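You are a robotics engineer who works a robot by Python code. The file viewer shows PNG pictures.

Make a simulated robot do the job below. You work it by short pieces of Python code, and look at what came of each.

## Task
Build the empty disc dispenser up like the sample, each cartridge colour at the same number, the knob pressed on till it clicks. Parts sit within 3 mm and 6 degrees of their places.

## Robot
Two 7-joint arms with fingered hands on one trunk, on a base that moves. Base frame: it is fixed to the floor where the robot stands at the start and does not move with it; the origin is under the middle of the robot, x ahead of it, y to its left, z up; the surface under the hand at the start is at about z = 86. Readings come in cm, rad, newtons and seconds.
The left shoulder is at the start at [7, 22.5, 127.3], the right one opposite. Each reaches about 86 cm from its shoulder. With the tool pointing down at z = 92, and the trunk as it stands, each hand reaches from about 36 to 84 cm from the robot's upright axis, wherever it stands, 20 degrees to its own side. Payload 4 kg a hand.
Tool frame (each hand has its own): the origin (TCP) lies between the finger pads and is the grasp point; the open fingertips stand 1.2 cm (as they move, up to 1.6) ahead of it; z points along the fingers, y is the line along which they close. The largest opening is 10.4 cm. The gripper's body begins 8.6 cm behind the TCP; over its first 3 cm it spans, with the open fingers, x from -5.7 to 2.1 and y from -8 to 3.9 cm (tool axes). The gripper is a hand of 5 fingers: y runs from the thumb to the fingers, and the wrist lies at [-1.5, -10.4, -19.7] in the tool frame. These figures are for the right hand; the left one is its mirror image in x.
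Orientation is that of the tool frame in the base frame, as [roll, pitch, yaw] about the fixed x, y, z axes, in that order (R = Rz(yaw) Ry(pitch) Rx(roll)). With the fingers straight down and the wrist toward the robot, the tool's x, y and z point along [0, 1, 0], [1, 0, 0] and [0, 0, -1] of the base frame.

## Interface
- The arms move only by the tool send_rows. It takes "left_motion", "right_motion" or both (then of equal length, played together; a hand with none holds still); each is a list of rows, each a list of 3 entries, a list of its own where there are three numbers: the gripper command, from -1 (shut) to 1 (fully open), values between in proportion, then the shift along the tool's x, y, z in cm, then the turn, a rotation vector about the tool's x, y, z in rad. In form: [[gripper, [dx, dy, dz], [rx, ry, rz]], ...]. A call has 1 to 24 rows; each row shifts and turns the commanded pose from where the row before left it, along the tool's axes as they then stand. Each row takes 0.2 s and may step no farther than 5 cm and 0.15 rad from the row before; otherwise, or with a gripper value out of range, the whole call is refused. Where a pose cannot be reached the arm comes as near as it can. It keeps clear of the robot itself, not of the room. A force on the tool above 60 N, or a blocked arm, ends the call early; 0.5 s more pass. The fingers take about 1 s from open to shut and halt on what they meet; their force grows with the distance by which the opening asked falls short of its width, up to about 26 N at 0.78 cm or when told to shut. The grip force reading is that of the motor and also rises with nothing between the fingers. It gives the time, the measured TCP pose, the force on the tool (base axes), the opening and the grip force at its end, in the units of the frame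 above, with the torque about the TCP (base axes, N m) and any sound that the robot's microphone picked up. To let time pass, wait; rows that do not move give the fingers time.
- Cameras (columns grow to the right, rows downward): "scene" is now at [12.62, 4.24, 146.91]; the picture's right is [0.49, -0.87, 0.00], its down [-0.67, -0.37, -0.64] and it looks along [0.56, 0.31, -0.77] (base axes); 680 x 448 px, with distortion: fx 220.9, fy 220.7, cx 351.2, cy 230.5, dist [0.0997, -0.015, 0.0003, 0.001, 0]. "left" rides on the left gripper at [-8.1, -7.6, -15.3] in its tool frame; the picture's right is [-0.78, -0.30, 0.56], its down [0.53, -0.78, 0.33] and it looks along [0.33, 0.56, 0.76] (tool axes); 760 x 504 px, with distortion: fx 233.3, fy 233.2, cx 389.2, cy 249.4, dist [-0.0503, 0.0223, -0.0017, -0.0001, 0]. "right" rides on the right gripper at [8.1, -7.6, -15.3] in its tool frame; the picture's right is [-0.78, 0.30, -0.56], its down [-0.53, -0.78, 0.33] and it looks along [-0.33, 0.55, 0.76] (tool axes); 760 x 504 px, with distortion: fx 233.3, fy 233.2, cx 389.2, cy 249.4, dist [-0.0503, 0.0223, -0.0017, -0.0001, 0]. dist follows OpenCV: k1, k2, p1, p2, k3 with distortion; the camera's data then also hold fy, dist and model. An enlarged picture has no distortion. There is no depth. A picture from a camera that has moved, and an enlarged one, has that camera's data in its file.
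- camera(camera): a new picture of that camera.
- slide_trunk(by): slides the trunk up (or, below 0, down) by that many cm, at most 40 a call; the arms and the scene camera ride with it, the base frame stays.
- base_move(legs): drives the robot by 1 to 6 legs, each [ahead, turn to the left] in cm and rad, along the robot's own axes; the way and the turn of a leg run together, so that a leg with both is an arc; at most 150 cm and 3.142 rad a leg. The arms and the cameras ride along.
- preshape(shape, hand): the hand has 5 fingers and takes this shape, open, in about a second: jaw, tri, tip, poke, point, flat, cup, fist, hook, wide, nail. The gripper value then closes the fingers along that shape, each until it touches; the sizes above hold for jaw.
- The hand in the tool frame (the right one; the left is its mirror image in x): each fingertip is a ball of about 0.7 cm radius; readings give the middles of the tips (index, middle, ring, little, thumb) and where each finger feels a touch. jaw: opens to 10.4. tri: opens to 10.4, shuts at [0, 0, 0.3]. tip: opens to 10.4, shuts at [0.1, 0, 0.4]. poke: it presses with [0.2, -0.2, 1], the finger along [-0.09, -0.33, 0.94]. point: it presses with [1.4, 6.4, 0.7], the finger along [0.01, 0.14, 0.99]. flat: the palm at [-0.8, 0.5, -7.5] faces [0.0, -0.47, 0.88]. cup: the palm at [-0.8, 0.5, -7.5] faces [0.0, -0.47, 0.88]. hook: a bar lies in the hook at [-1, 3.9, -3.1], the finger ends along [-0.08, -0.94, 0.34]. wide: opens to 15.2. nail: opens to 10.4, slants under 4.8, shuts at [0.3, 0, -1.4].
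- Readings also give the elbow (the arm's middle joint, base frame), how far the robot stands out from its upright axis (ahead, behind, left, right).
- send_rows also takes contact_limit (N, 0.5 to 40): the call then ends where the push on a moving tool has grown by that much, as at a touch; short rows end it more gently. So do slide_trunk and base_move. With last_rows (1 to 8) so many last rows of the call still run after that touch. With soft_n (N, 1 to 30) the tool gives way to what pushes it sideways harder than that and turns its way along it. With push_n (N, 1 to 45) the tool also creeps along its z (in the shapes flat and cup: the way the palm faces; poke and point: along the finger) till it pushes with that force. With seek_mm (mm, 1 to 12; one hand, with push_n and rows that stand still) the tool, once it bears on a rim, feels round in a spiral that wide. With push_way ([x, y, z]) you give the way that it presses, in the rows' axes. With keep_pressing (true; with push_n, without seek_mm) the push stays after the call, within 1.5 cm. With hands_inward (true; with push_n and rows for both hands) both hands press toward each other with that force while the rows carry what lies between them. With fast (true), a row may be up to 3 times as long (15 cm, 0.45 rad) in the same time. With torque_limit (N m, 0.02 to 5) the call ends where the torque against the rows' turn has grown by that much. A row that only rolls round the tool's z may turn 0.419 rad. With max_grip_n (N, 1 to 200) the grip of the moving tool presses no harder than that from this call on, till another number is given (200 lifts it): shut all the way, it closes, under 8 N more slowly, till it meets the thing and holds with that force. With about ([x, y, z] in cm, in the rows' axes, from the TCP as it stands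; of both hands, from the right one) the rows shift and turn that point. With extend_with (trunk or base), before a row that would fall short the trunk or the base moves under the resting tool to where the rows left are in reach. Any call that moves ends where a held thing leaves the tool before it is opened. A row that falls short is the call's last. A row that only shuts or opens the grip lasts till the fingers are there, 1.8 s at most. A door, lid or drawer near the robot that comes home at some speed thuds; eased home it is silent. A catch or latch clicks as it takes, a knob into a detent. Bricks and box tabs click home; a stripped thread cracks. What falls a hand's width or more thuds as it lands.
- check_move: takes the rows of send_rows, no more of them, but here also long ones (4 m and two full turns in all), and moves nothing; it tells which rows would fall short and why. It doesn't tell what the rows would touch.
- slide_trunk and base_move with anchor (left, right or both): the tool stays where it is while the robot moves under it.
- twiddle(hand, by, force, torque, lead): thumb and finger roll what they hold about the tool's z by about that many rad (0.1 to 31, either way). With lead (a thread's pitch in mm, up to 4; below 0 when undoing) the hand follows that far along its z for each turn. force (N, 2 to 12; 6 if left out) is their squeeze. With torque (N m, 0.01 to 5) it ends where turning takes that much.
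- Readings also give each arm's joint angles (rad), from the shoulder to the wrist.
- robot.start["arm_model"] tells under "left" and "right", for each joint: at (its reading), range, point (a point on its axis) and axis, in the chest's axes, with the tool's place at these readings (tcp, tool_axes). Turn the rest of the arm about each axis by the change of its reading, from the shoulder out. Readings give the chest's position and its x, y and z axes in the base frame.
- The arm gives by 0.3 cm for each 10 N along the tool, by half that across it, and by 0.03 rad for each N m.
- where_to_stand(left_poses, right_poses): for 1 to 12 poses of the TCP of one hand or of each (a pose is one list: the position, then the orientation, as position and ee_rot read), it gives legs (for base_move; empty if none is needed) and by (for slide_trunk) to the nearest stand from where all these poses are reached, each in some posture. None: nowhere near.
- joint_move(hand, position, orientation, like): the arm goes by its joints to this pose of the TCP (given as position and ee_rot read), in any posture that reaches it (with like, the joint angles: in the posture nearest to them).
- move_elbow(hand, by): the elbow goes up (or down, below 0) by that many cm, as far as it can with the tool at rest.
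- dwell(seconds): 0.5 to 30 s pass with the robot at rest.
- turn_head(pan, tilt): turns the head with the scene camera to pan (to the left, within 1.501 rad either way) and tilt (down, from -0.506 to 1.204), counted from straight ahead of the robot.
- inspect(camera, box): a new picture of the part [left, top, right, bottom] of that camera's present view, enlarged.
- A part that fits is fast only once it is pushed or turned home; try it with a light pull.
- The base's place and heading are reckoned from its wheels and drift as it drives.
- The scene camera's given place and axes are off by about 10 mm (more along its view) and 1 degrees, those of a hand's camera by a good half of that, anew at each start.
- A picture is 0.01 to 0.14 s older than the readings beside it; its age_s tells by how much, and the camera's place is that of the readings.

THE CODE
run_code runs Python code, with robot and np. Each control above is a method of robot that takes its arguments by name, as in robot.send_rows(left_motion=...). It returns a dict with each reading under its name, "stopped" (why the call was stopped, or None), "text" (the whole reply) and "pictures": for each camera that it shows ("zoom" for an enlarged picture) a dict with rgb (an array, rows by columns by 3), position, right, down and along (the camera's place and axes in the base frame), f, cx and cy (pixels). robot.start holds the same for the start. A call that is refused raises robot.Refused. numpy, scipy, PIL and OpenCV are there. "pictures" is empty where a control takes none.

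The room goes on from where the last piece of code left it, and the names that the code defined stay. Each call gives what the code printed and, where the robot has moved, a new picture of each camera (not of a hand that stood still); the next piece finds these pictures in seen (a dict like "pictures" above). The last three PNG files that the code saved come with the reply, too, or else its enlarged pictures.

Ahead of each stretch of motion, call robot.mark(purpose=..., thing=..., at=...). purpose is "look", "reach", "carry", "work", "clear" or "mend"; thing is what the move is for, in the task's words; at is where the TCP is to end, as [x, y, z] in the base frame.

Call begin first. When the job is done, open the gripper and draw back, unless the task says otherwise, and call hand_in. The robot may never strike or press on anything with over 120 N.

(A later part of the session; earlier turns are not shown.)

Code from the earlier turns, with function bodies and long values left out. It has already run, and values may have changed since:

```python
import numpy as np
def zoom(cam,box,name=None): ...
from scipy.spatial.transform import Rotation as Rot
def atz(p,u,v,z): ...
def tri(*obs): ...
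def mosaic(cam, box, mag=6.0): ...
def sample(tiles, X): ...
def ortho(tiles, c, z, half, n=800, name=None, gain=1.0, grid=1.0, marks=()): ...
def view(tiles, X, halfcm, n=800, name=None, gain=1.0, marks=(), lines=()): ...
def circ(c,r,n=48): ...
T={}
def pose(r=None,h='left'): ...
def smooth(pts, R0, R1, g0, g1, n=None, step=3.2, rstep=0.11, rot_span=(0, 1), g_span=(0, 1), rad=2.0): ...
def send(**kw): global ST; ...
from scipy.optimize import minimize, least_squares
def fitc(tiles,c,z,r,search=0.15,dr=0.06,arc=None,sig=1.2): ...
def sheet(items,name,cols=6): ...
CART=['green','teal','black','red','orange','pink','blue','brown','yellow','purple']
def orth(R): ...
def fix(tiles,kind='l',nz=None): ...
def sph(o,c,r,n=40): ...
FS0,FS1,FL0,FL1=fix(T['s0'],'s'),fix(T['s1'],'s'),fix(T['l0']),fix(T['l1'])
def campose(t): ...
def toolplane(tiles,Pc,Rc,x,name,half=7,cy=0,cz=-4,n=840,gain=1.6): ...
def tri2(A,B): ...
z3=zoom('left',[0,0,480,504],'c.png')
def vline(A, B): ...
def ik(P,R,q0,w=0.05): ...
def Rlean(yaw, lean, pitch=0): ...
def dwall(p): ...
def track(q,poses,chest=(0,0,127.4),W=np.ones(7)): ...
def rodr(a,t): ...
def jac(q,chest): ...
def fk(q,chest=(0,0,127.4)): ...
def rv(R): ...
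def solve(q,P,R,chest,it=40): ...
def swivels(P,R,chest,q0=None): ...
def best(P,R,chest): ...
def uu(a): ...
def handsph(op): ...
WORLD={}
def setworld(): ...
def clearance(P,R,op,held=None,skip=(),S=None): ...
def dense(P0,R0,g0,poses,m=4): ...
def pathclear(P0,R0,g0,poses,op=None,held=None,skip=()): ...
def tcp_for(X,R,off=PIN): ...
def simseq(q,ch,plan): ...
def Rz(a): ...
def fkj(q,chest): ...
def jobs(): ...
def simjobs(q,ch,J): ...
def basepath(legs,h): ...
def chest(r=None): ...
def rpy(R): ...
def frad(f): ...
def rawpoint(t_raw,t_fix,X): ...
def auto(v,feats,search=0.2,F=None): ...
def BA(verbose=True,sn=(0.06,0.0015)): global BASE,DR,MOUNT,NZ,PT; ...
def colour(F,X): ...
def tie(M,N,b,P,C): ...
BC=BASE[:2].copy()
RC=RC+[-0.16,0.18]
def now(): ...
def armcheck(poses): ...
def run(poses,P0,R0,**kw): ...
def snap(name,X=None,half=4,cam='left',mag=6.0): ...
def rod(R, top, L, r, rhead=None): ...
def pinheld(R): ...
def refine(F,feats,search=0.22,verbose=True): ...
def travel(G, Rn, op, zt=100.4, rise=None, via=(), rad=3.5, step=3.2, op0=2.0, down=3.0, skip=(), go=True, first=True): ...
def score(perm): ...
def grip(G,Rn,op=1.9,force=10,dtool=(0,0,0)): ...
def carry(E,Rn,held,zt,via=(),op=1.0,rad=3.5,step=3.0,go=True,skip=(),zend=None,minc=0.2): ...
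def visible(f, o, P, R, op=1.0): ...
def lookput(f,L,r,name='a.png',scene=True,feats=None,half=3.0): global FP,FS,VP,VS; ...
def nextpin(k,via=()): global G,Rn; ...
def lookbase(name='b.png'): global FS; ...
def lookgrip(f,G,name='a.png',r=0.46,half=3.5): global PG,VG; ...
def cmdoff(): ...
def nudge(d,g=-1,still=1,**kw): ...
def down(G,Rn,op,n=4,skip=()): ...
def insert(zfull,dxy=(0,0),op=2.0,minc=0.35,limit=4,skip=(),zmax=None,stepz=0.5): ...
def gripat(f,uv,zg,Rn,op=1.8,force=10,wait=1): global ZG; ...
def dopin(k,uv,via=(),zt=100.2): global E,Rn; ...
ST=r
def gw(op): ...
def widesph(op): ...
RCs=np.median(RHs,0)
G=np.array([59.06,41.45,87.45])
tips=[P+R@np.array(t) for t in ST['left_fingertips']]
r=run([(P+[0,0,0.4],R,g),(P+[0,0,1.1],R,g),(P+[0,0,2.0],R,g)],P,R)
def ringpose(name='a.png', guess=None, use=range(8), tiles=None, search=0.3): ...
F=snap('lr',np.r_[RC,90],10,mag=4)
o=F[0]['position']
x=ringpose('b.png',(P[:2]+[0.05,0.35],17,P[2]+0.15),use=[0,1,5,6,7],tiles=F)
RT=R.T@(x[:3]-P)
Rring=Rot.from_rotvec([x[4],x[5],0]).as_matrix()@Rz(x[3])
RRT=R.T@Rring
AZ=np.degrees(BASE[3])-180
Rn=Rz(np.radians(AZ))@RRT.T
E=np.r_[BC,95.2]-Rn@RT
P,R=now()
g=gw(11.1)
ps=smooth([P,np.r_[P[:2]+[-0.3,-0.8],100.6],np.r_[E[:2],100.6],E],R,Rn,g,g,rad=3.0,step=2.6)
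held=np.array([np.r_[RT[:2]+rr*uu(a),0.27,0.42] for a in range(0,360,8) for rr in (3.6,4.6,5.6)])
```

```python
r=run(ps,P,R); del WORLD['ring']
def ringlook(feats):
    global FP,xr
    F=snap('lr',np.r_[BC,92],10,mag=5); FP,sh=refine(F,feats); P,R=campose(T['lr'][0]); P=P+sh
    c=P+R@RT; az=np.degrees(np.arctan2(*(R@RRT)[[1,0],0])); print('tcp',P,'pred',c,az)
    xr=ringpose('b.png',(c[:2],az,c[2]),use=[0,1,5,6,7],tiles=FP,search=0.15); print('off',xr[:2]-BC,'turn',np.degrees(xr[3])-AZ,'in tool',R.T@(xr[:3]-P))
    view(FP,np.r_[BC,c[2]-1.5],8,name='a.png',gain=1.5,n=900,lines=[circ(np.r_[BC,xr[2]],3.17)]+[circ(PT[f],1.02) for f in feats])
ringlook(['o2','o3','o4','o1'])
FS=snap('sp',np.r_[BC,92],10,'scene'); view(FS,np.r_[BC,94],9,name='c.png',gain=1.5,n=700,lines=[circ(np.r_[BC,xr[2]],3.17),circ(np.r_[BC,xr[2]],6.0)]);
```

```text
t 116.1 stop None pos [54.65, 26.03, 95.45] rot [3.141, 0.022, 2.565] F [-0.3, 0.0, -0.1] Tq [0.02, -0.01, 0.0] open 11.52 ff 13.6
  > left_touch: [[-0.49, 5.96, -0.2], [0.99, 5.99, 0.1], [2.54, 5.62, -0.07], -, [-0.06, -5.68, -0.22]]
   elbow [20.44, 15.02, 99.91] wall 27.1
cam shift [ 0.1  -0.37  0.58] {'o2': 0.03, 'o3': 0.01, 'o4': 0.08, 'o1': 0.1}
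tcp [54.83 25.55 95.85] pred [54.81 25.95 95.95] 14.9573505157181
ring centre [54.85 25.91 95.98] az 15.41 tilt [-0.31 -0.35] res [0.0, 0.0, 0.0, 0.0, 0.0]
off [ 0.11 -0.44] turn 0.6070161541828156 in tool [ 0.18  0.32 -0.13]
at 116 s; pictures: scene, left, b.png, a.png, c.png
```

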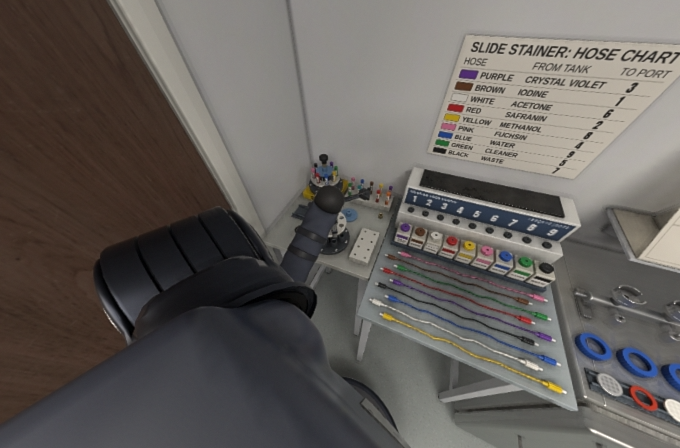

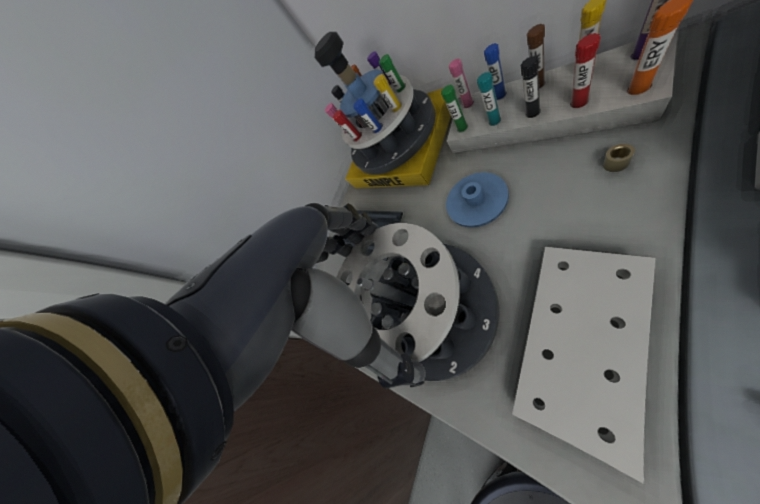

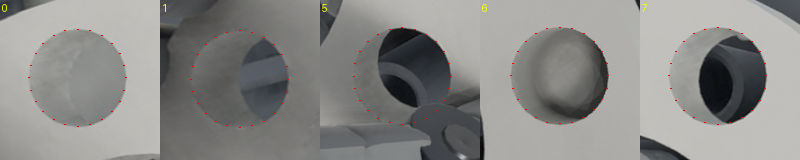

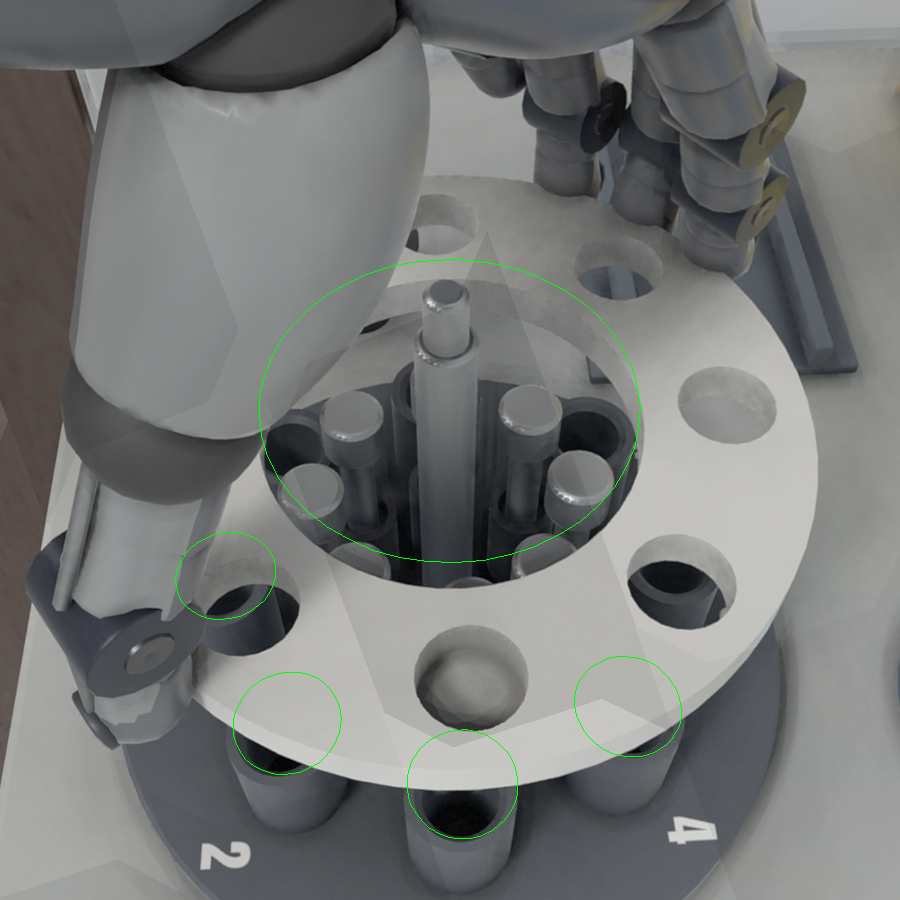

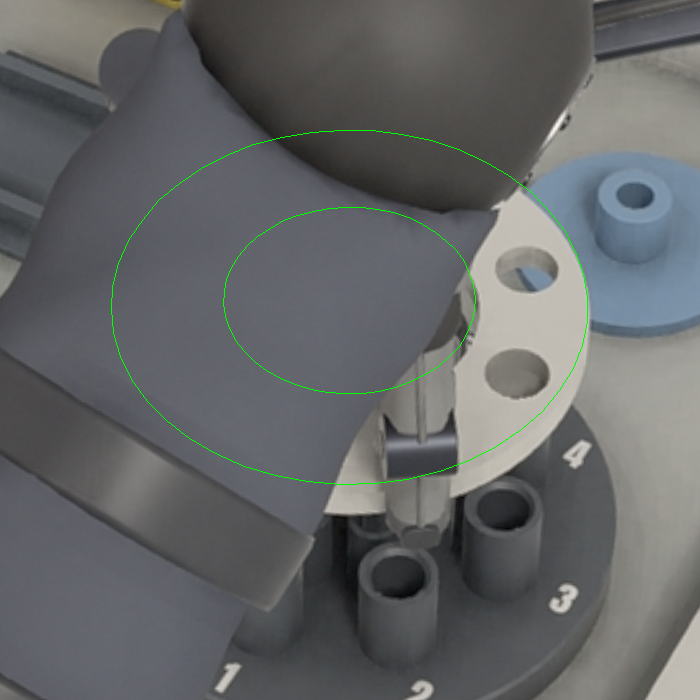

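```python
def pnp(F,obs,verbose=True,sr=0.004):
    o=F[0]['position']; D=[(f,(X-o)/np.linalg.norm(X-o),Y) for f,X,Y in obs]
    fn=lambda x:np.r_[np.concatenate([np.cross(Rot.from_rotvec(x[3:]).apply(d),Y-o-x[:3])/0.03 for f,d,Y in D]),x[:3]/0.15,x[3:]/sr]
    s=least_squares(fn,np.zeros(6),loss='soft_l1'); x=s.x; Rr=Rot.from_rotvec(x[3:]).as_matrix()
    if verbose: print('cam',x[:3],x[3:]*1000,{f:round(float(np.linalg.norm(np.cross(Rr@d,Y-o-x[:3]))),2) for f,d,Y in D})
    return [dict(t,position=o+x[:3],right=Rr@t['right'],down=Rr@t['down'],along=Rr@t['along']) for t in F],x
def circobs(F,feats,search=0.3):
    return [(f,fitc(F,PT[f],PT[f][2],frad(f),search=search,dr=0)[0],PT[f]) for f in feats]
T['lw']=mosaic('left',[340,20,700,400],4); F=fix(T['lw'])
obs=circobs(F,['hub','brass','green','teal','black','red','pink','blue'])
V=view(FP,np.r_[BC,95.95-1.5],8,n=900); V=dict(V,position=F[0]['position'])
for f,uv in dict(shaft=(446,294),n2=(225,857),n4=(692,831)).items(): obs.append((f,atz(V,*uv,PT[f][2]),PT[f]))
FW,xc=pnp(F,obs)
P,R=campose(T['lw'][0]); c=P+R@RT
xr=ringpose('b.png',(c[:2],15.2,c[2]),use=[0,1,5,6,7],tiles=FW,search=0.25); print('off',xr[:2]-BC,'turn',np.degrees(xr[3])-AZ)
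for j in (6,7):
    A=fitc(FS,np.r_[xr[:2]+4.6*uu(15.3+45*j),xr[2]],xr[2],0.8,search=0.3,dr=0)[0]; B=fitc(FW,np.r_[xr[:2]+4.6*uu(15.3+45*j),xr[2]],xr[2],0.8,search=0.2,dr=0)[0]
    print(j,A,B,tri2((FS[0]['position'],A),(FW[0]['position'],B)),'ideal',BC+4.6*uu(AZ+45*j))
view(FW,np.r_[BC,94],6,name='a.png',gain=1.5,n=900,lines=[circ(np.r_[BC,xr[2]],3.17)]+[circ(PT[f],1.02) for f in ['o2','o3','o4']]+[circ(np.r_[PT[f'i{j}'][:2],93.6],0.48) for j in range(1,9)]);
```

```text
cam [ 0.03 -0.01  0.14] [ 0.2  -0.77 -2.31] {'hub': 0.02, 'brass': 0.02, 'green': 0.01, 'teal': 0.02, 'black': 0.01, 'red': 0.01, 'pink': 0.0, 'blue': 0.02, 'shaft': 0.02, 'n2': 0.04, 'n4': 0.02}
ring centre [54.82 26.27 95.55] az 15.28 tilt [-0.32 -0.53] res [0.0, 0.0, 0.0, 0.0, 0.0]
off [ 0.08 -0.08] turn 0.47919286688573415
6 [56.1  21.89 95.55] [56.03 21.86 95.55] [56.04 21.83 95.64] ideal [55.92 21.9 ]
7 [58.89 24.06 95.55] [58.82 24.03 95.55] [58.81 23.98 95.65] ideal [58.72 24.04]
at 116 s; pictures: b.png, a.png
```

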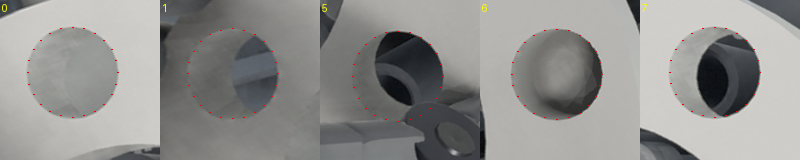

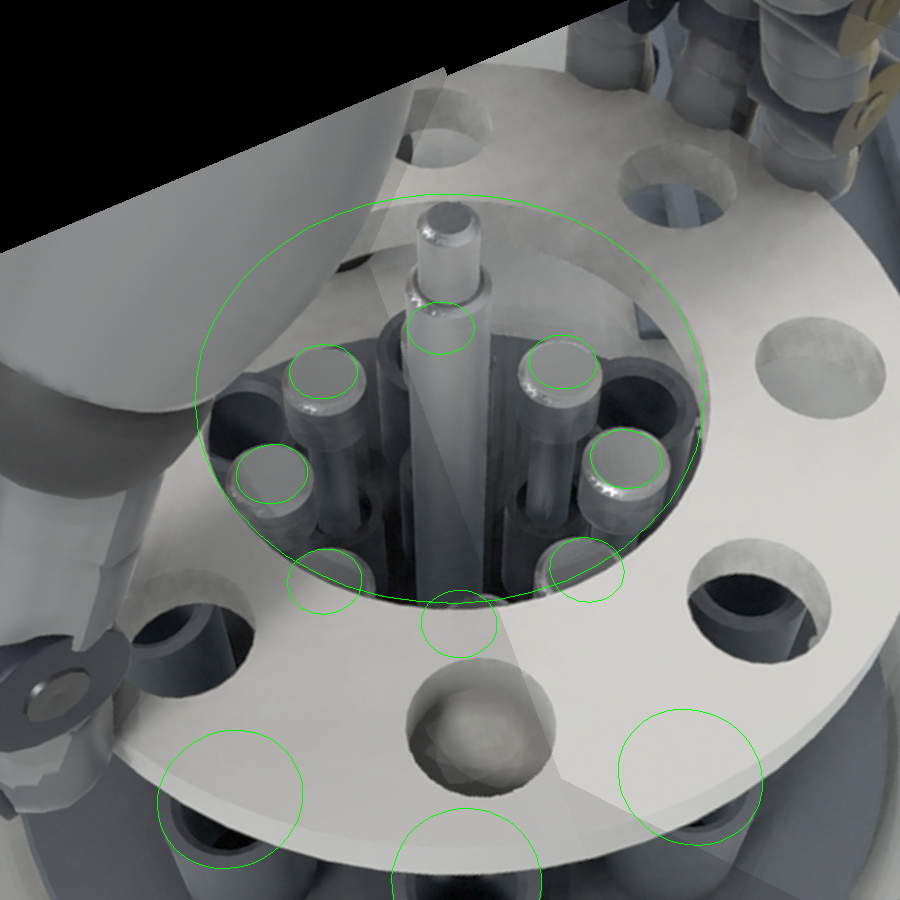

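```python
P,R=now(); g=gw(11.1); R2=Rz(np.radians(-0.45))@Rot.from_rotvec(-xr[4:6].tolist()[0]*np.array([1,0,0])-xr[5]*np.array([0,1,0])).as_matrix()@R
d=np.array([-0.08,0.08,0]); ps=[(P+d-[0,0,z],R2,g) for z in (0.3,0.8,1.3,1.8,2.3,2.9,3.5,3.95)]
r=run(ps,P,R,contact_limit=3.5)
def ringlook():
    global FW,xr,FS
    T['lw']=mosaic('left',[340,0,720,400],4); F=fix(T['lw'])
    obs=circobs(F,['hub','brass','green','teal','black','pink','blue']); FW,xc=pnp(F,obs,False)
    obs.append(('shaft',fitc(FW,PT['shaft'],PT['shaft'][2],0.2,search=0.1,dr=0.02)[0]-FW[0]['position']+F[0]['position'],PT['shaft'])) if False else None
    FW,xc=pnp(F,obs)
    P,R=campose(T['lw'][0]); c=P+R@RT+xc[:3]
    xr=ringpose('b.png',(c[:2],AZ,c[2]),use=[0,1,5,6,7],tiles=FW,search=0.25); print('off',xr[:2]-BC,'turn',np.degrees(xr[3])-AZ,'in tool',R.T@(xr[:3]-xc[:3]-P))
    FS=snap('sp',np.r_[BC,92],10,'scene')
    for j in (6,7):
        A=fitc(FS,np.r_[xr[:2]+4.6*uu(AZ+45*j),xr[2]],xr[2],0.8,search=0.3,dr=0)[0]; print('scene',j,A[:2]-(BC+4.6*uu(AZ+45*j)))
    view(FW,np.r_[BC,xr[2]],7,name='a.png',gain=1.5,n=900,lines=[circ(np.r_[BC,xr[2]],3.2),circ(np.r_[BC,87.55],7.1)]+[circ(np.r_[PT[f'o{j}'][:2],xr[2]],0.8) for j in range(1,9)]+[circ(np.r_[PT[f'i{j}'][:2],93.6],0.48) for j in range(1,9)])
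ringlook()
```

```text
t 118.3 stop None pos [54.46, 25.95, 91.26] rot [3.14, 0.012, 2.555] F [-0.3, 0.7, -0.6] Tq [-0.02, 0.02, -0.03] open 11.43 ff 12.1
  > left_touch: [[-0.47, 6.05, -0.1], [1.03, 5.98, 0.05], [2.66, 5.48, -0.15], -, [-0.14, -5.69, -0.09]]
   elbow [18.34, 16.22, 100.58] wall 25.4
cam [ 0.03 -0.04  0.08] [-0.37 -0.39 -1.48] {'hub': 0.02, 'brass': 0.01, 'green': 0.01, 'teal': 0.03, 'black': 0.03, 'pink': 0.01, 'blue': 0.02}
ring centre [54.61 26.21 91.44] az 14.95 tilt [0.57 0.88] res [0.0, 0.0, 0.0, 0.0, 0.0]
off [-0.13 -0.14] turn 0.15069265941422216 in tool [ 0.12  0.27 -0.09]
scene 6 [-0.17 -0.15]
scene 7 [-0.19 -0.14]
at 118 s; pictures: scene, left, b.png, a.png
```

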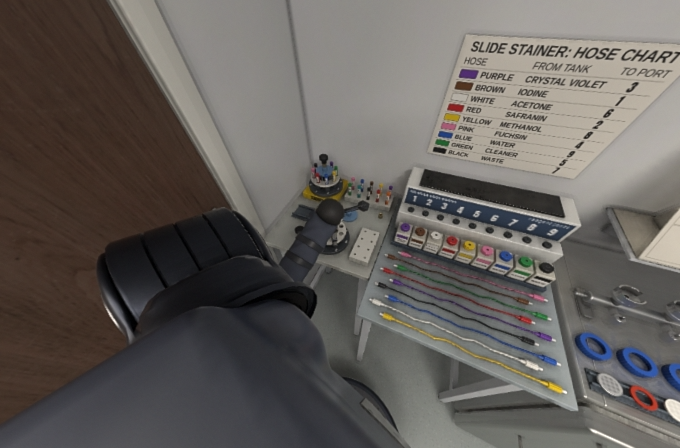

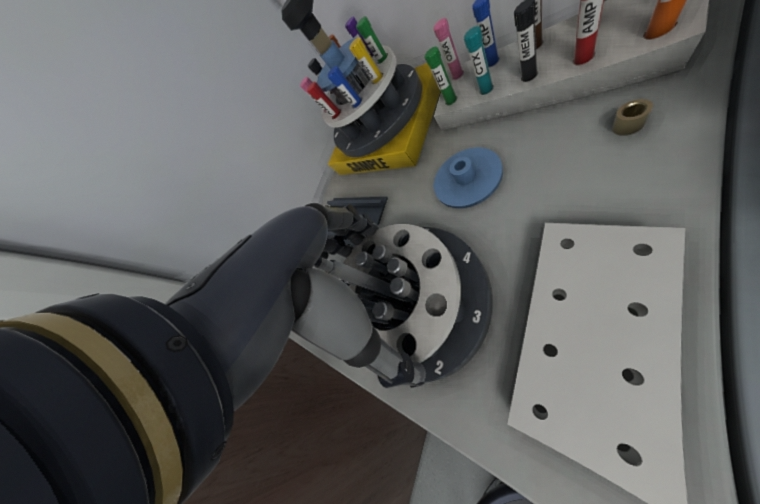

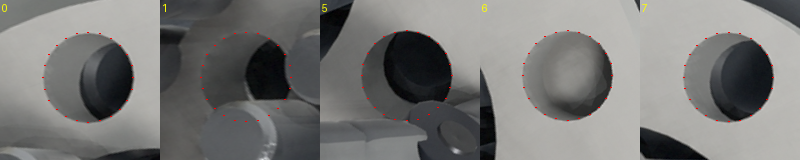

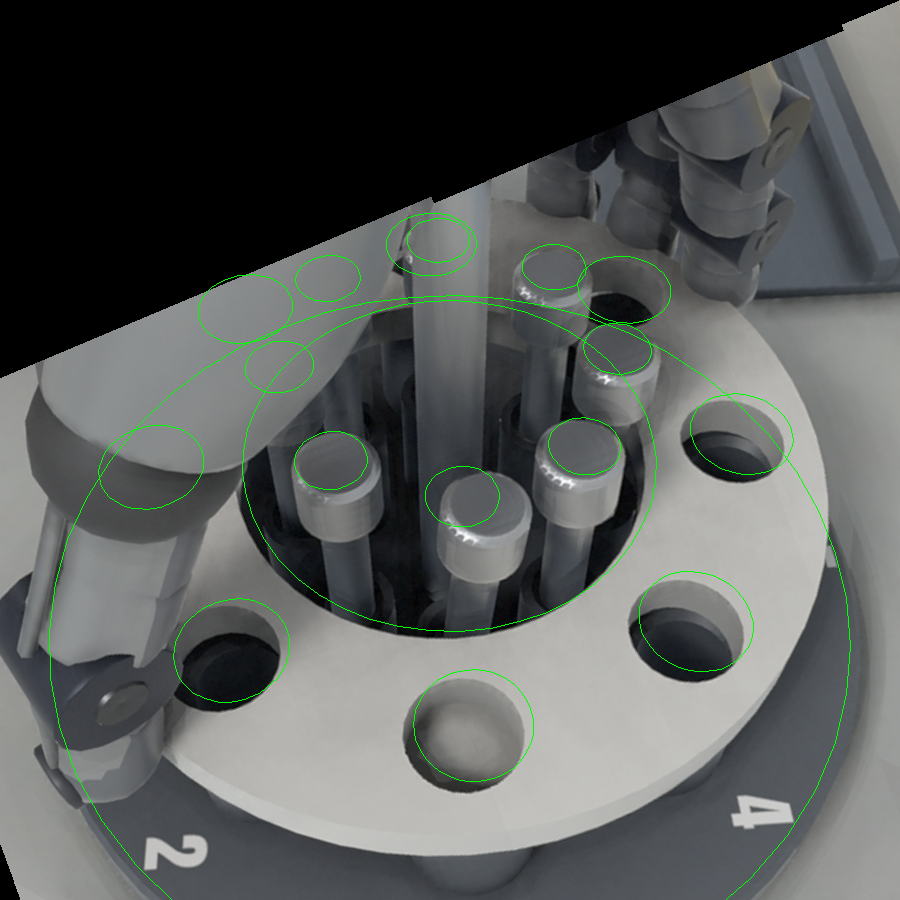

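```python
X=np.r_[xr[:2]+4.6*uu(AZ+270),xr[2]-0.3]
F=snap('lh',X,2.5); view(F,X,1.5,name='a.png',n=700)
view(FS,X,3.5,name='b.png',n=700)
view(FL0,(60.39,36.84,87.8),2.5,name='c.png',n=700);
```

```text
at 118 s; pictures: a.png, b.png, c.png
```

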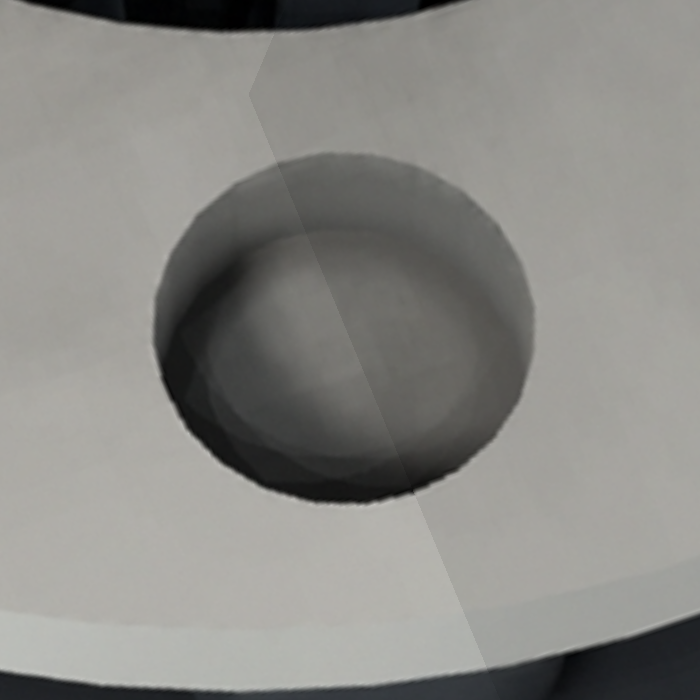

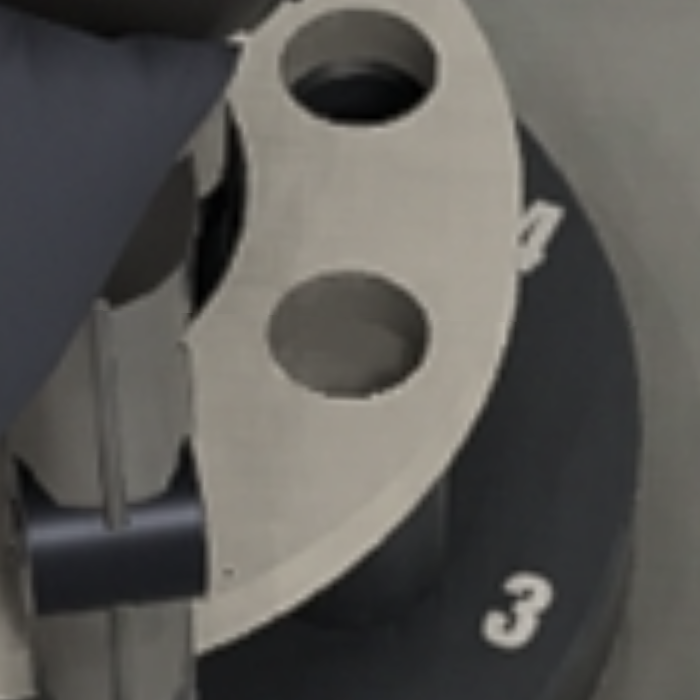

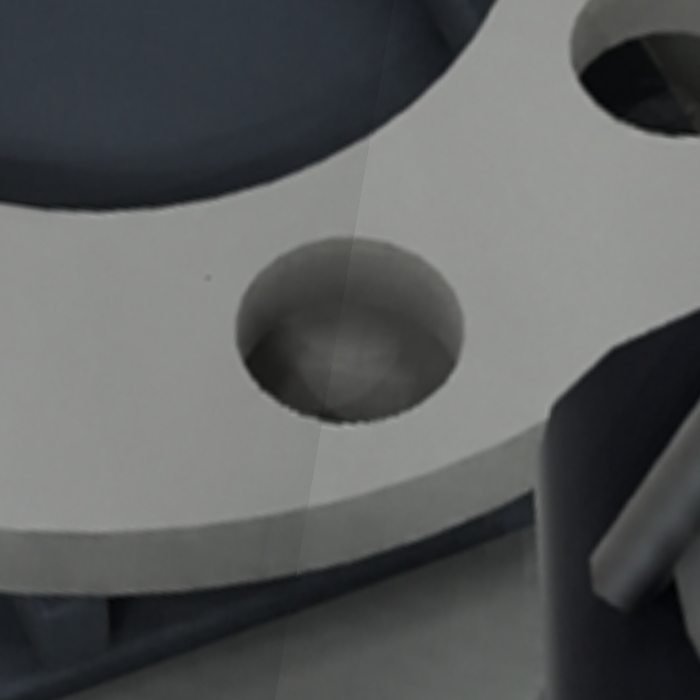

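```python
F=snap('lh',np.r_[xr[:2]+3.5*uu(AZ+285),xr[2]],5.5); F,xc=[dict(t,position=FW[0]['position'],right=FW[0]['right'],down=FW[0]['down'],along=FW[0]['along']) for t in F],None
Rr=Rot.from_rotvec([xr[4],xr[5],0]).as_matrix()
def ringpt(a,r,d): return xr[:3]+Rr@np.r_[r*uu(a),-d]
import matplotlib; matplotlib.use('Agg'); import matplotlib.pyplot as plt
fig,ax=plt.subplots(figsize=(9,6)); ds=np.linspace(-0.2,1.1,131); o=F[0]['position']
for j in (5,6,7,0):
    c=ringpt(np.degrees(xr[3])+45*j,4.6,0); az=np.degrees(np.arctan2(*(c-o)[[1,0]]))
    prof=np.mean([sample(F,np.array([c+Rr@np.r_[0.8*uu(az+a),-d] for d in ds])).mean(1) for a in range(-30,31,5)],0); ax.plot(ds,prof,label=f'hole {j}')
az=np.degrees(np.arctan2(*(o-xr[:3])[[1,0]]))
prof=np.mean([sample(F,np.array([ringpt(az+a,6.0,d) for d in ds])).mean(1) for a in range(-20,21,4)],0); ax.plot(ds,prof,label='outer wall')
ax.legend(); ax.grid(); fig.savefig('a.png')
```

```text
Traceback (most recent call last):
  File "code73", line 5, in <module>
    import matplotlib; matplotlib.use('Agg'); import matplotlib.pyplot as plt
    ^^^^^^^^^^^^^^^^^
ModuleNotFoundError: No module named 'matplotlib'
at 118 s; pictures: 710_zoom.png, 711_zoom.png, 712_zoom.png
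```

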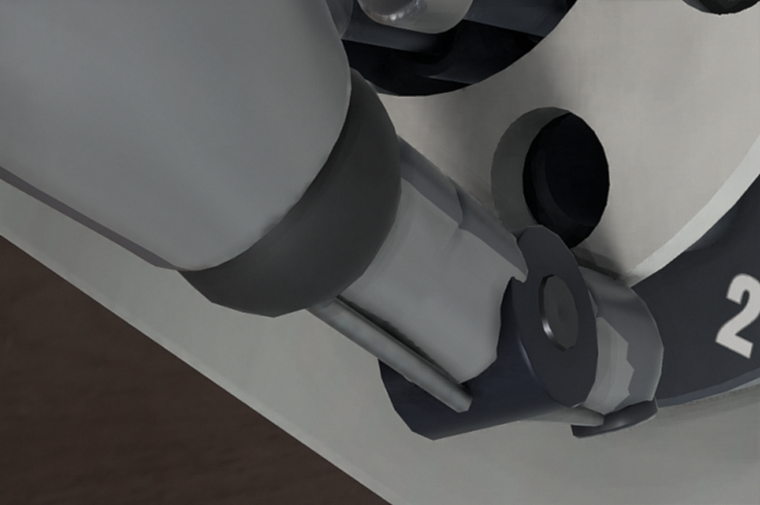

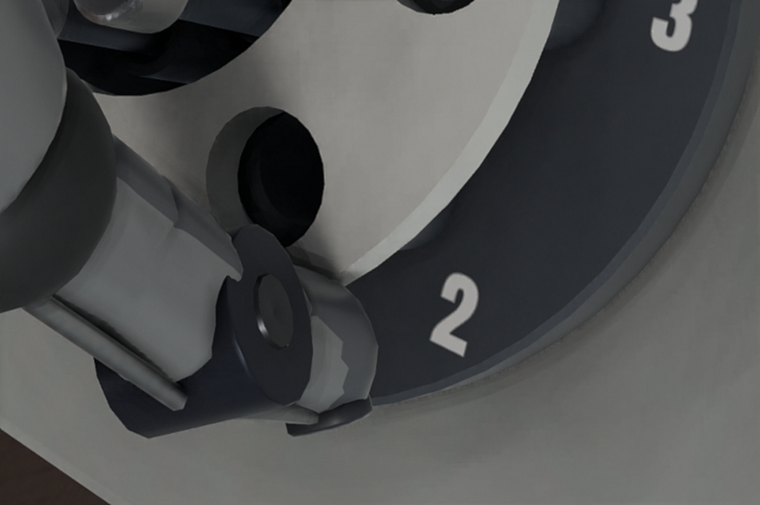

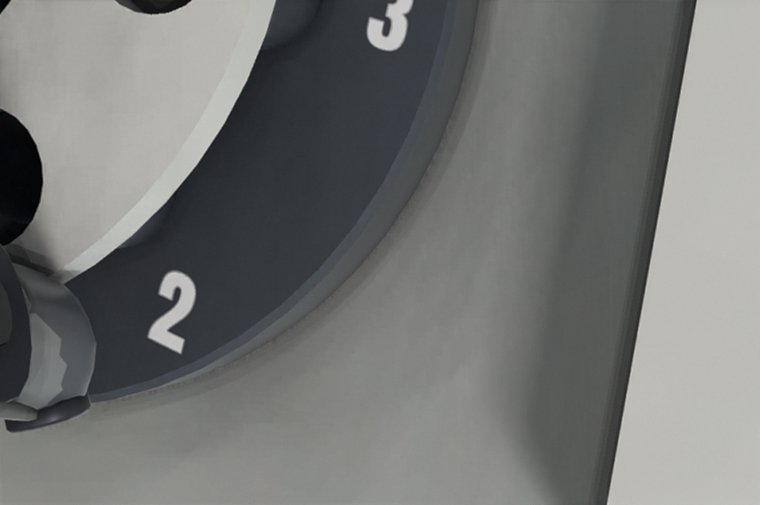

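```python
ds=np.linspace(-0.1,1.0,56); o=F[0]['position']; out=[]
for j in (5,6,7,0):
    c=ringpt(np.degrees(xr[3])+45*j,4.6,0); az=np.degrees(np.arctan2(*(c-o)[[1,0]]))
    out.append(np.mean([sample(F,np.array([c+Rr@np.r_[0.8*uu(az+a),-d] for d in ds])).mean(1) for a in range(-30,31,5)],0))
az=np.degrees(np.arctan2(*(o-xr[:3])[[1,0]]))
out.append(np.mean([sample(F,np.array([ringpt(az+a,6.0,d) for d in ds])).mean(1) for a in range(-20,21,4)],0))
for i,d in enumerate(ds):
    if d<0.12 or d>0.5: print(round(d,2),[int(p[i]) for p in out])
```

```text
-0.1 [75, 161, 157, 138, 171]
-0.08 [76, 162, 157, 138, 172]
-0.06 [76, 161, 158, 138, 172]
-0.04 [76, 153, 157, 139, 172]
-0.02 [73, 135, 143, 134, 172]
0.0 [64, 121, 119, 111, 172]
0.02 [56, 116, 104, 90, 172]
0.04 [52, 116, 103, 87, 171]
0.06 [52, 115, 103, 87, 171]
0.08 [52, 114, 102, 86, 171]
0.1 [52, 113, 100, 84, 171]
0.52 [51, 98, 91, 83, 171]
0.54 [51, 97, 91, 82, 173]
0.56 [51, 96, 91, 82, 175]
0.58 [51, 95, 91, 82, 173]
0.6 [51, 93, 91, 82, 163]
0.62 [50, 91, 91, 82, 141]
0.64 [50, 90, 90, 82, 106]
0.66 [50, 88, 90, 82, 70]
0.68 [50, 87, 90, 82, 47]
0.7 [49, 85, 90, 82, 36]
0.72 [49, 84, 90, 82, 37]
0.74 [49, 83, 92, 83, 39]
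0.76 [49, 84, 89, 84, 39]
0.78 [43, 86, 76, 75, 39]
0.8 [30, 87, 57, 52, 38]
0.82 [14, 87, 44, 34, 38]
0.84 [5, 87, 44, 33, 38]
0.86 [2, 87, 46, 38, 38]
0.88 [2, 88, 47, 42, 38]
0.9 [2, 89, 47, 43, 38]
0.92 [2, 89, 47, 45, 38]
0.94 [3, 90, 47, 46, 39]
0.96 [3, 90, 47, 46, 38]
0.98 [3, 92, 47, 47, 38]
1.0 [3, 93, 47, 47, 39]
at 118 s; pictures: none, as the robot has not moved
```

```python
P,R=now(); g=gw(11.1); R2=Rot.from_rotvec([-0.006,-0.009,-0.002]).as_matrix()@R
d=np.array([0.13,0.13,0]); ps=[(P+d-[0,0,z],R2,g) for z in (0.0,0.1,0.25,0.4,0.5)]
r=run(ps,P,R,contact_limit=2.5)
ringlook()
```

```text
t 120.0 stop stopped in row 5 (left hand): the force on the tool changed by as much as was asked; the commanded pose now lies on the row's line, as far along as the tool got pos [54.94, 26.22, 91.03] rot [-3.139, 0.022, 2.556] F [-0.7, 0.7, 1.4] Tq [-0.03, -0.02, 0.0] open 11.07 ff 9.3
  > left_touch: [[-0.66, 6.01, -0.14], [0.98, 5.87, 0.17], [2.53, 5.48, 0.01], -, [-0.01, -5.7, -0.12]]
  > stopped in row 5 (left hand): the force on the tool changed by as much as was asked; the commanded pose now lies on the row's line, as far along as the tool got
   elbow [18.08, 16.21, 100.1] wall 25.3
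cam [ 0.03 -0.04  0.08] [-0.28 -0.84 -2.84] {'hub': 0.02, 'brass': 0.02, 'green': 0.0, 'teal': 0.02, 'black': 0.01, 'pink': 0.0, 'blue': 0.03}
ring centre [55.09 26.38 91.15] az 16.35 tilt [0.12 0.04] res [0.0, 0.0, 0.0, 0.01, 0.0]
off [0.35 0.03] turn 1.54791057909231 in tool [-0.03  0.33 -0.06]
scene 6 [0.46 0.07]
scene 7 [0.41 0.16]
at 120 s; pictures: scene, left, b.png, a.png
```

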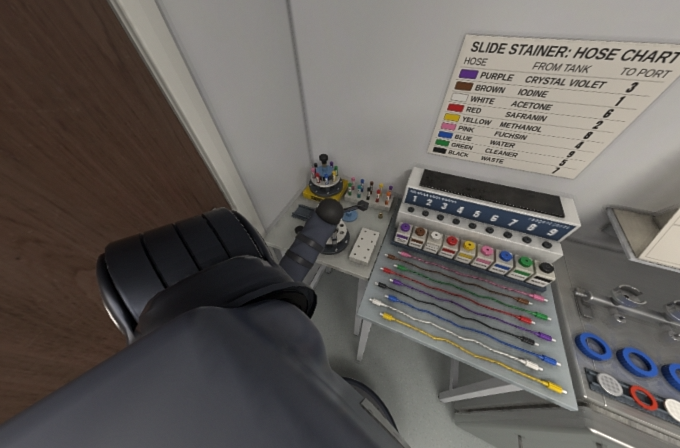

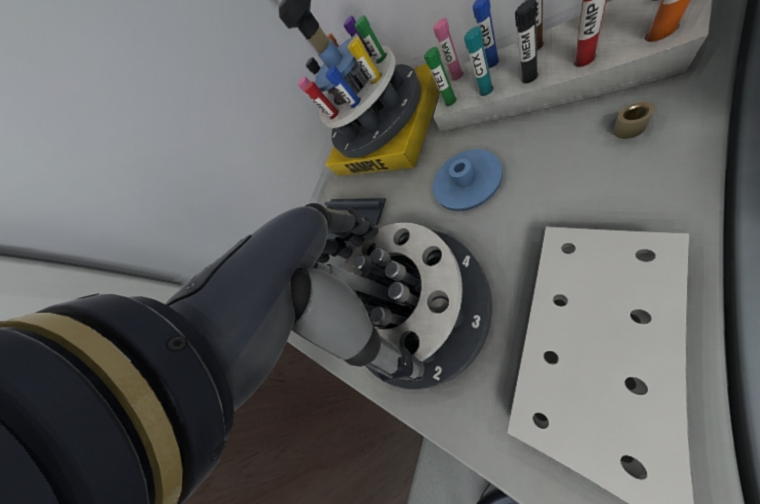

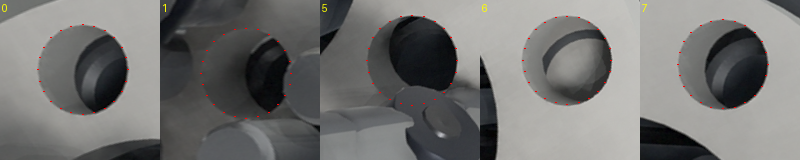

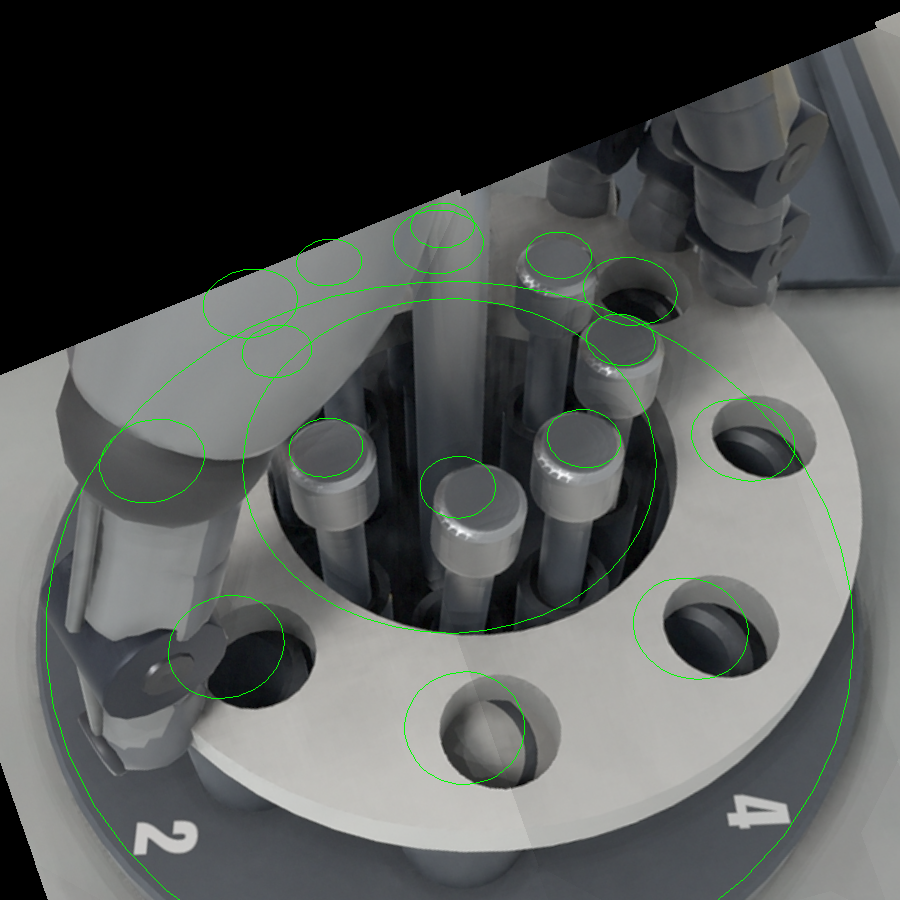

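```python
P,R=now(); g=gw(11.0); Rt=Rz(np.radians(-1.4)); c=P+R@RT; R2=Rt@R; P2=c-R2@RT+[-0.22,-0.02,0.04]
r=run([(0.5*(P+P2),orth(R+R2),g),(P2,R2,g),(P2,R2,g)],P,R,contact_limit=6)
ringlook()
```

```text
t 121.1 stop None pos [54.54, 26.16, 91.1] rot [-3.14, 0.023, 2.531] F [-0.1, -0.2, 0.4] Tq [0.06, -0.05, 0.0] open 11.02 ff 0.0
  > left_touch: [[-0.58, 5.88, -0.08], [1.09, 5.9, 0.26], -, -, [-0.03, -5.63, -0.07]]
   elbow [17.8, 16.33, 100.3] wall 25.1
cam [ 0.04 -0.14  0.06] [-0.65 -1.3  -3.35] {'hub': 0.01, 'brass': 0.02, 'green': 0.0, 'teal': 0.02, 'black': 0.03, 'pink': 0.01, 'blue': 0.02}
ring centre [54.77 25.81 92.07] az 15.84 tilt [-0.79  4.05] res [0.05, 0.04, 0.04, 0.11, 0.02]
off [ 0.03 -0.54] turn 1.0394974120494727 in tool [-0.35 -0.1  -0.91]
scene 6 [-0.38 -0.59]
scene 7 [-0.47 -0.56]
at 121 s; pictures: scene, left, b.png, a.png
```

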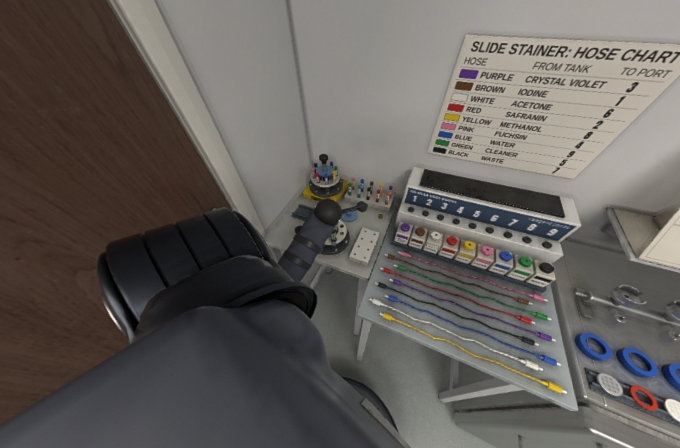

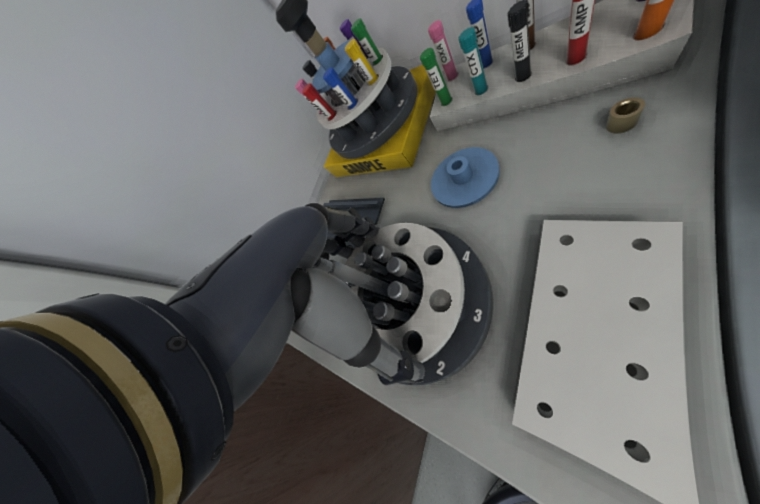

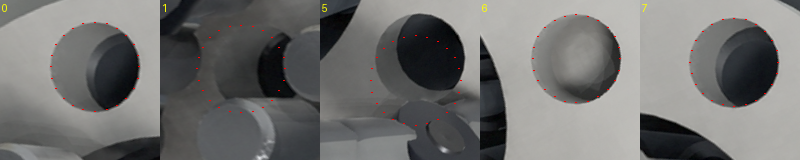

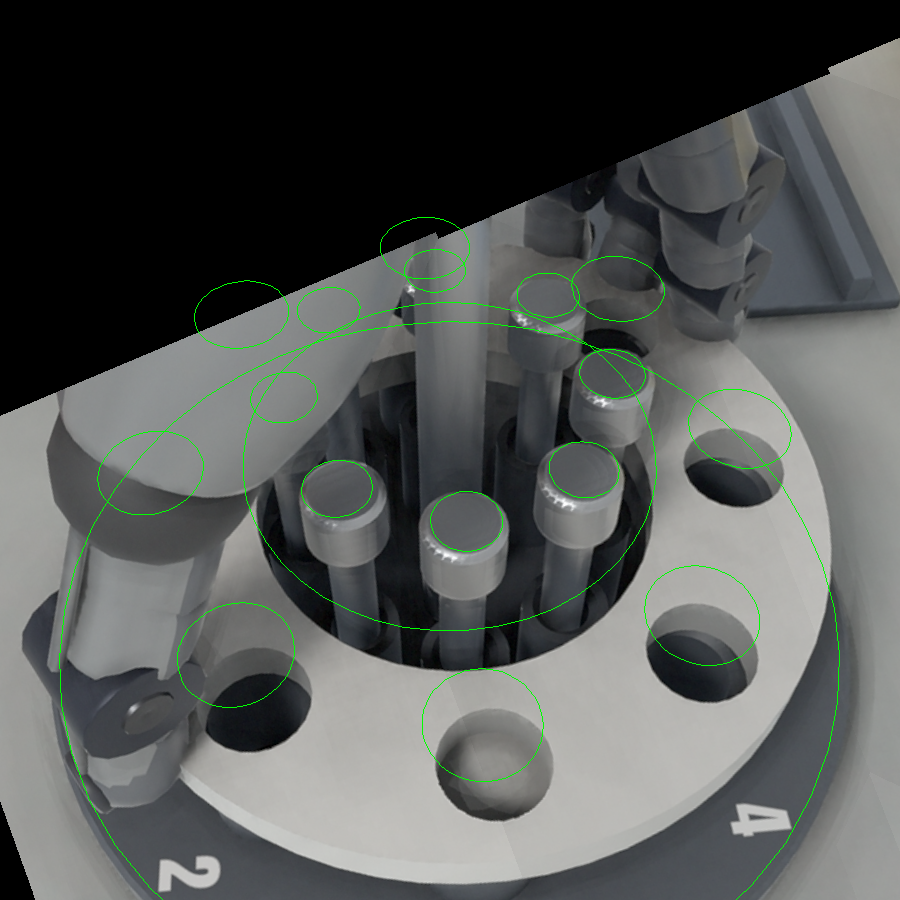

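```python
def flatring(F,use,c0,az0,z=91.12,search=0.25,name='b.png'):
    pts=[];items=[]
    for j in use:
        X,r_,I=fitc(F,np.r_[c0+4.6*uu(az0+45*j),z],z,0.8,search=search,dr=0); pts.append((j,X[:2])); items.append((str(j),I))
    s=least_squares(lambda x:np.concatenate([(x[:2]+4.6*uu(x[2]+45*j)-p)/0.03 for j,p in pts]),np.r_[c0,az0],loss='soft_l1')
    print('off',s.x[:2]-BC,'turn',round(s.x[2]-AZ,2),{j:(p-BC-4.6*uu(AZ+45*j)).round(2).tolist() for j,p in pts})
    if name: sheet(items,name,cols=len(items))
    return s.x
xf=flatring(FW,[0,5,6,7],BC+[0.05,0],AZ+1); flatring(FS,[6,7],BC+[0.05,0],AZ+1,name='c.png')
view(FW,np.r_[BC,91.12],7,name='a.png',gain=1.5,n=900,lines=[circ(np.r_[BC,91.12],3.2),circ(np.r_[BC,87.55],7.1)]+[circ(np.r_[PT[f'o{j}'][:2],91.12],0.8) for j in range(1,9)]);
print(ST['left_fingertips'])
```

```text
off [ 0.1  -0.13] turn 1.15 {0: [0.08, -0.03], 5: [0.17, -0.17], 6: [0.19, -0.11], 7: [0.15, -0.05]}
off [ 0.12 -0.13] turn 1.21 {6: [0.21, -0.1], 7: [0.17, -0.04]}
[[-0.58, 6.19, 0.15], [1.14, 6.18, 0.19], [2.72, 5.9, -0.02], [4.31, 5.64, -1.83], [0.09, -6.11, -0.01]]
at 121 s; pictures: b.png, c.png, a.png
```

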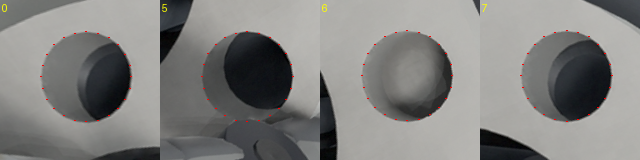

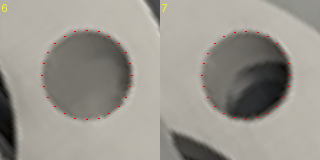

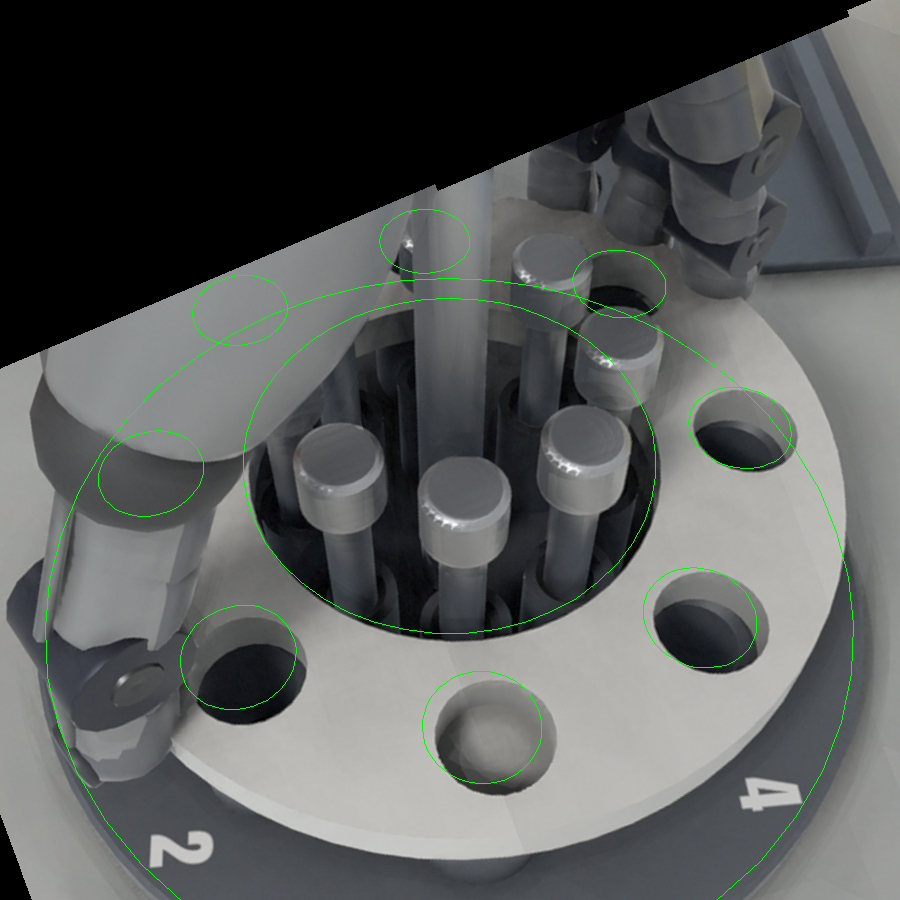

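```python
P,R=now(); g=gw(11.0); Rt=Rz(np.radians(-1.1)); c=np.r_[P[:2]+[0.25,0.05],P[2]]; R2=Rt@R; P2=c+Rt@(P-c)+[-0.07,0.11,0.0]
r=run([(P2,R2,g),(P2,R2,g)],P,R)
T['lw']=mosaic('left',[340,0,720,400],4); F=fix(T['lw']); FW,xc=pnp(F,circobs(F,['hub','brass','green','teal','black','pink','blue']),False)
FS=snap('sp',np.r_[BC,92],10,'scene')
xf=flatring(FW,[0,5,6,7],BC,AZ+0.5); flatring(FS,[6,7],BC,AZ+0.5,name=None)
```

```text
t 121.5 stop None pos [54.5, 26.15, 91.18] rot [-3.14, 0.024, 2.512] F [0.1, 0.4, 0.6] Tq [0.05, -0.01, 0.01] open 10.9 ff 0.1
  > left_touch: [[-0.61, 5.82, -0.12], [0.99, 5.87, 0.26], -, -, [0.03, -5.78, -0.11]]
   elbow [17.45, 16.59, 100.56] wall 24.8
off [ 0.02 -0.14] turn 0.45 {0: [0.01, -0.11], 5: [0.06, -0.16], 6: [0.05, -0.14], 7: [0.04, -0.11]}
off [ 0.02 -0.13] turn 0.5 {6: [0.05, -0.12], 7: [0.04, -0.09]}
at 122 s; pictures: scene, b.png
```

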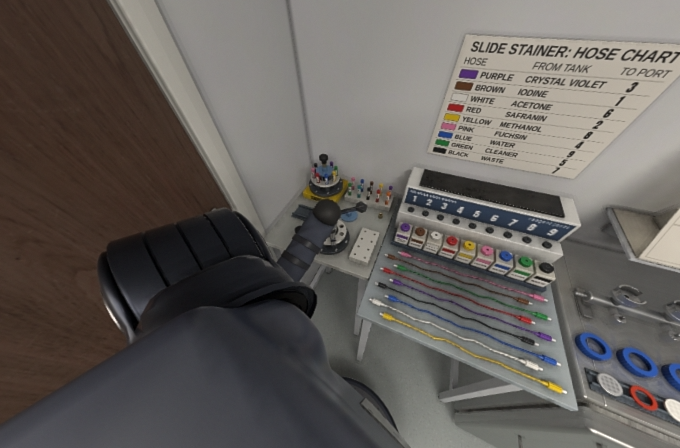

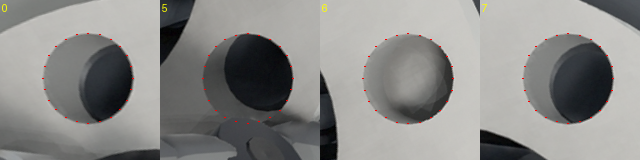

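```python
WORLD['ring']=(*BC,5.95,86,91.15)
COL={1:'red',2:'blue',3:'yellow',4:'green',5:'purple',6:'orange',7:'black',8:'pink'}
for k in CART: WORLD[k]=(*PT[k][:2],0.72,86,94.05)
WORLD['sbase']=(74.37,44.48,7.15,86,90.5); WORLD['sring']=(74.37,44.48,6.0,86,94.05); WORLD['scart']=(74.37,44.48,5.35,86,98.15); WORLD['sknob']=(74.37,44.48,1.9,86,103.5)
for k in ['stainer0','stainer1','stainer2']: WORLD.pop(k)
# stainer's left end, from the pictures
print('stainer',tri((fix([z3])[0],588,108),(fix([zoom('scene',[380,150,480,260],'a.png')],'s')[0],0,0))[0] if False else '')
Fq=fix(T['l2']); Fr=FW
ortho(fix([robot.camera(camera='left')['pictures']['left']]),(78,16),86,14,name='b.png',gain=1.3)
ortho(FL0,(78,16),86,14,name='c.png',gain=1.3);
z_=zoom('scene',[380,150,480,260],'a.png')
```

```text
stainer
at 122 s; pictures: b.png, c.png, a.png
```

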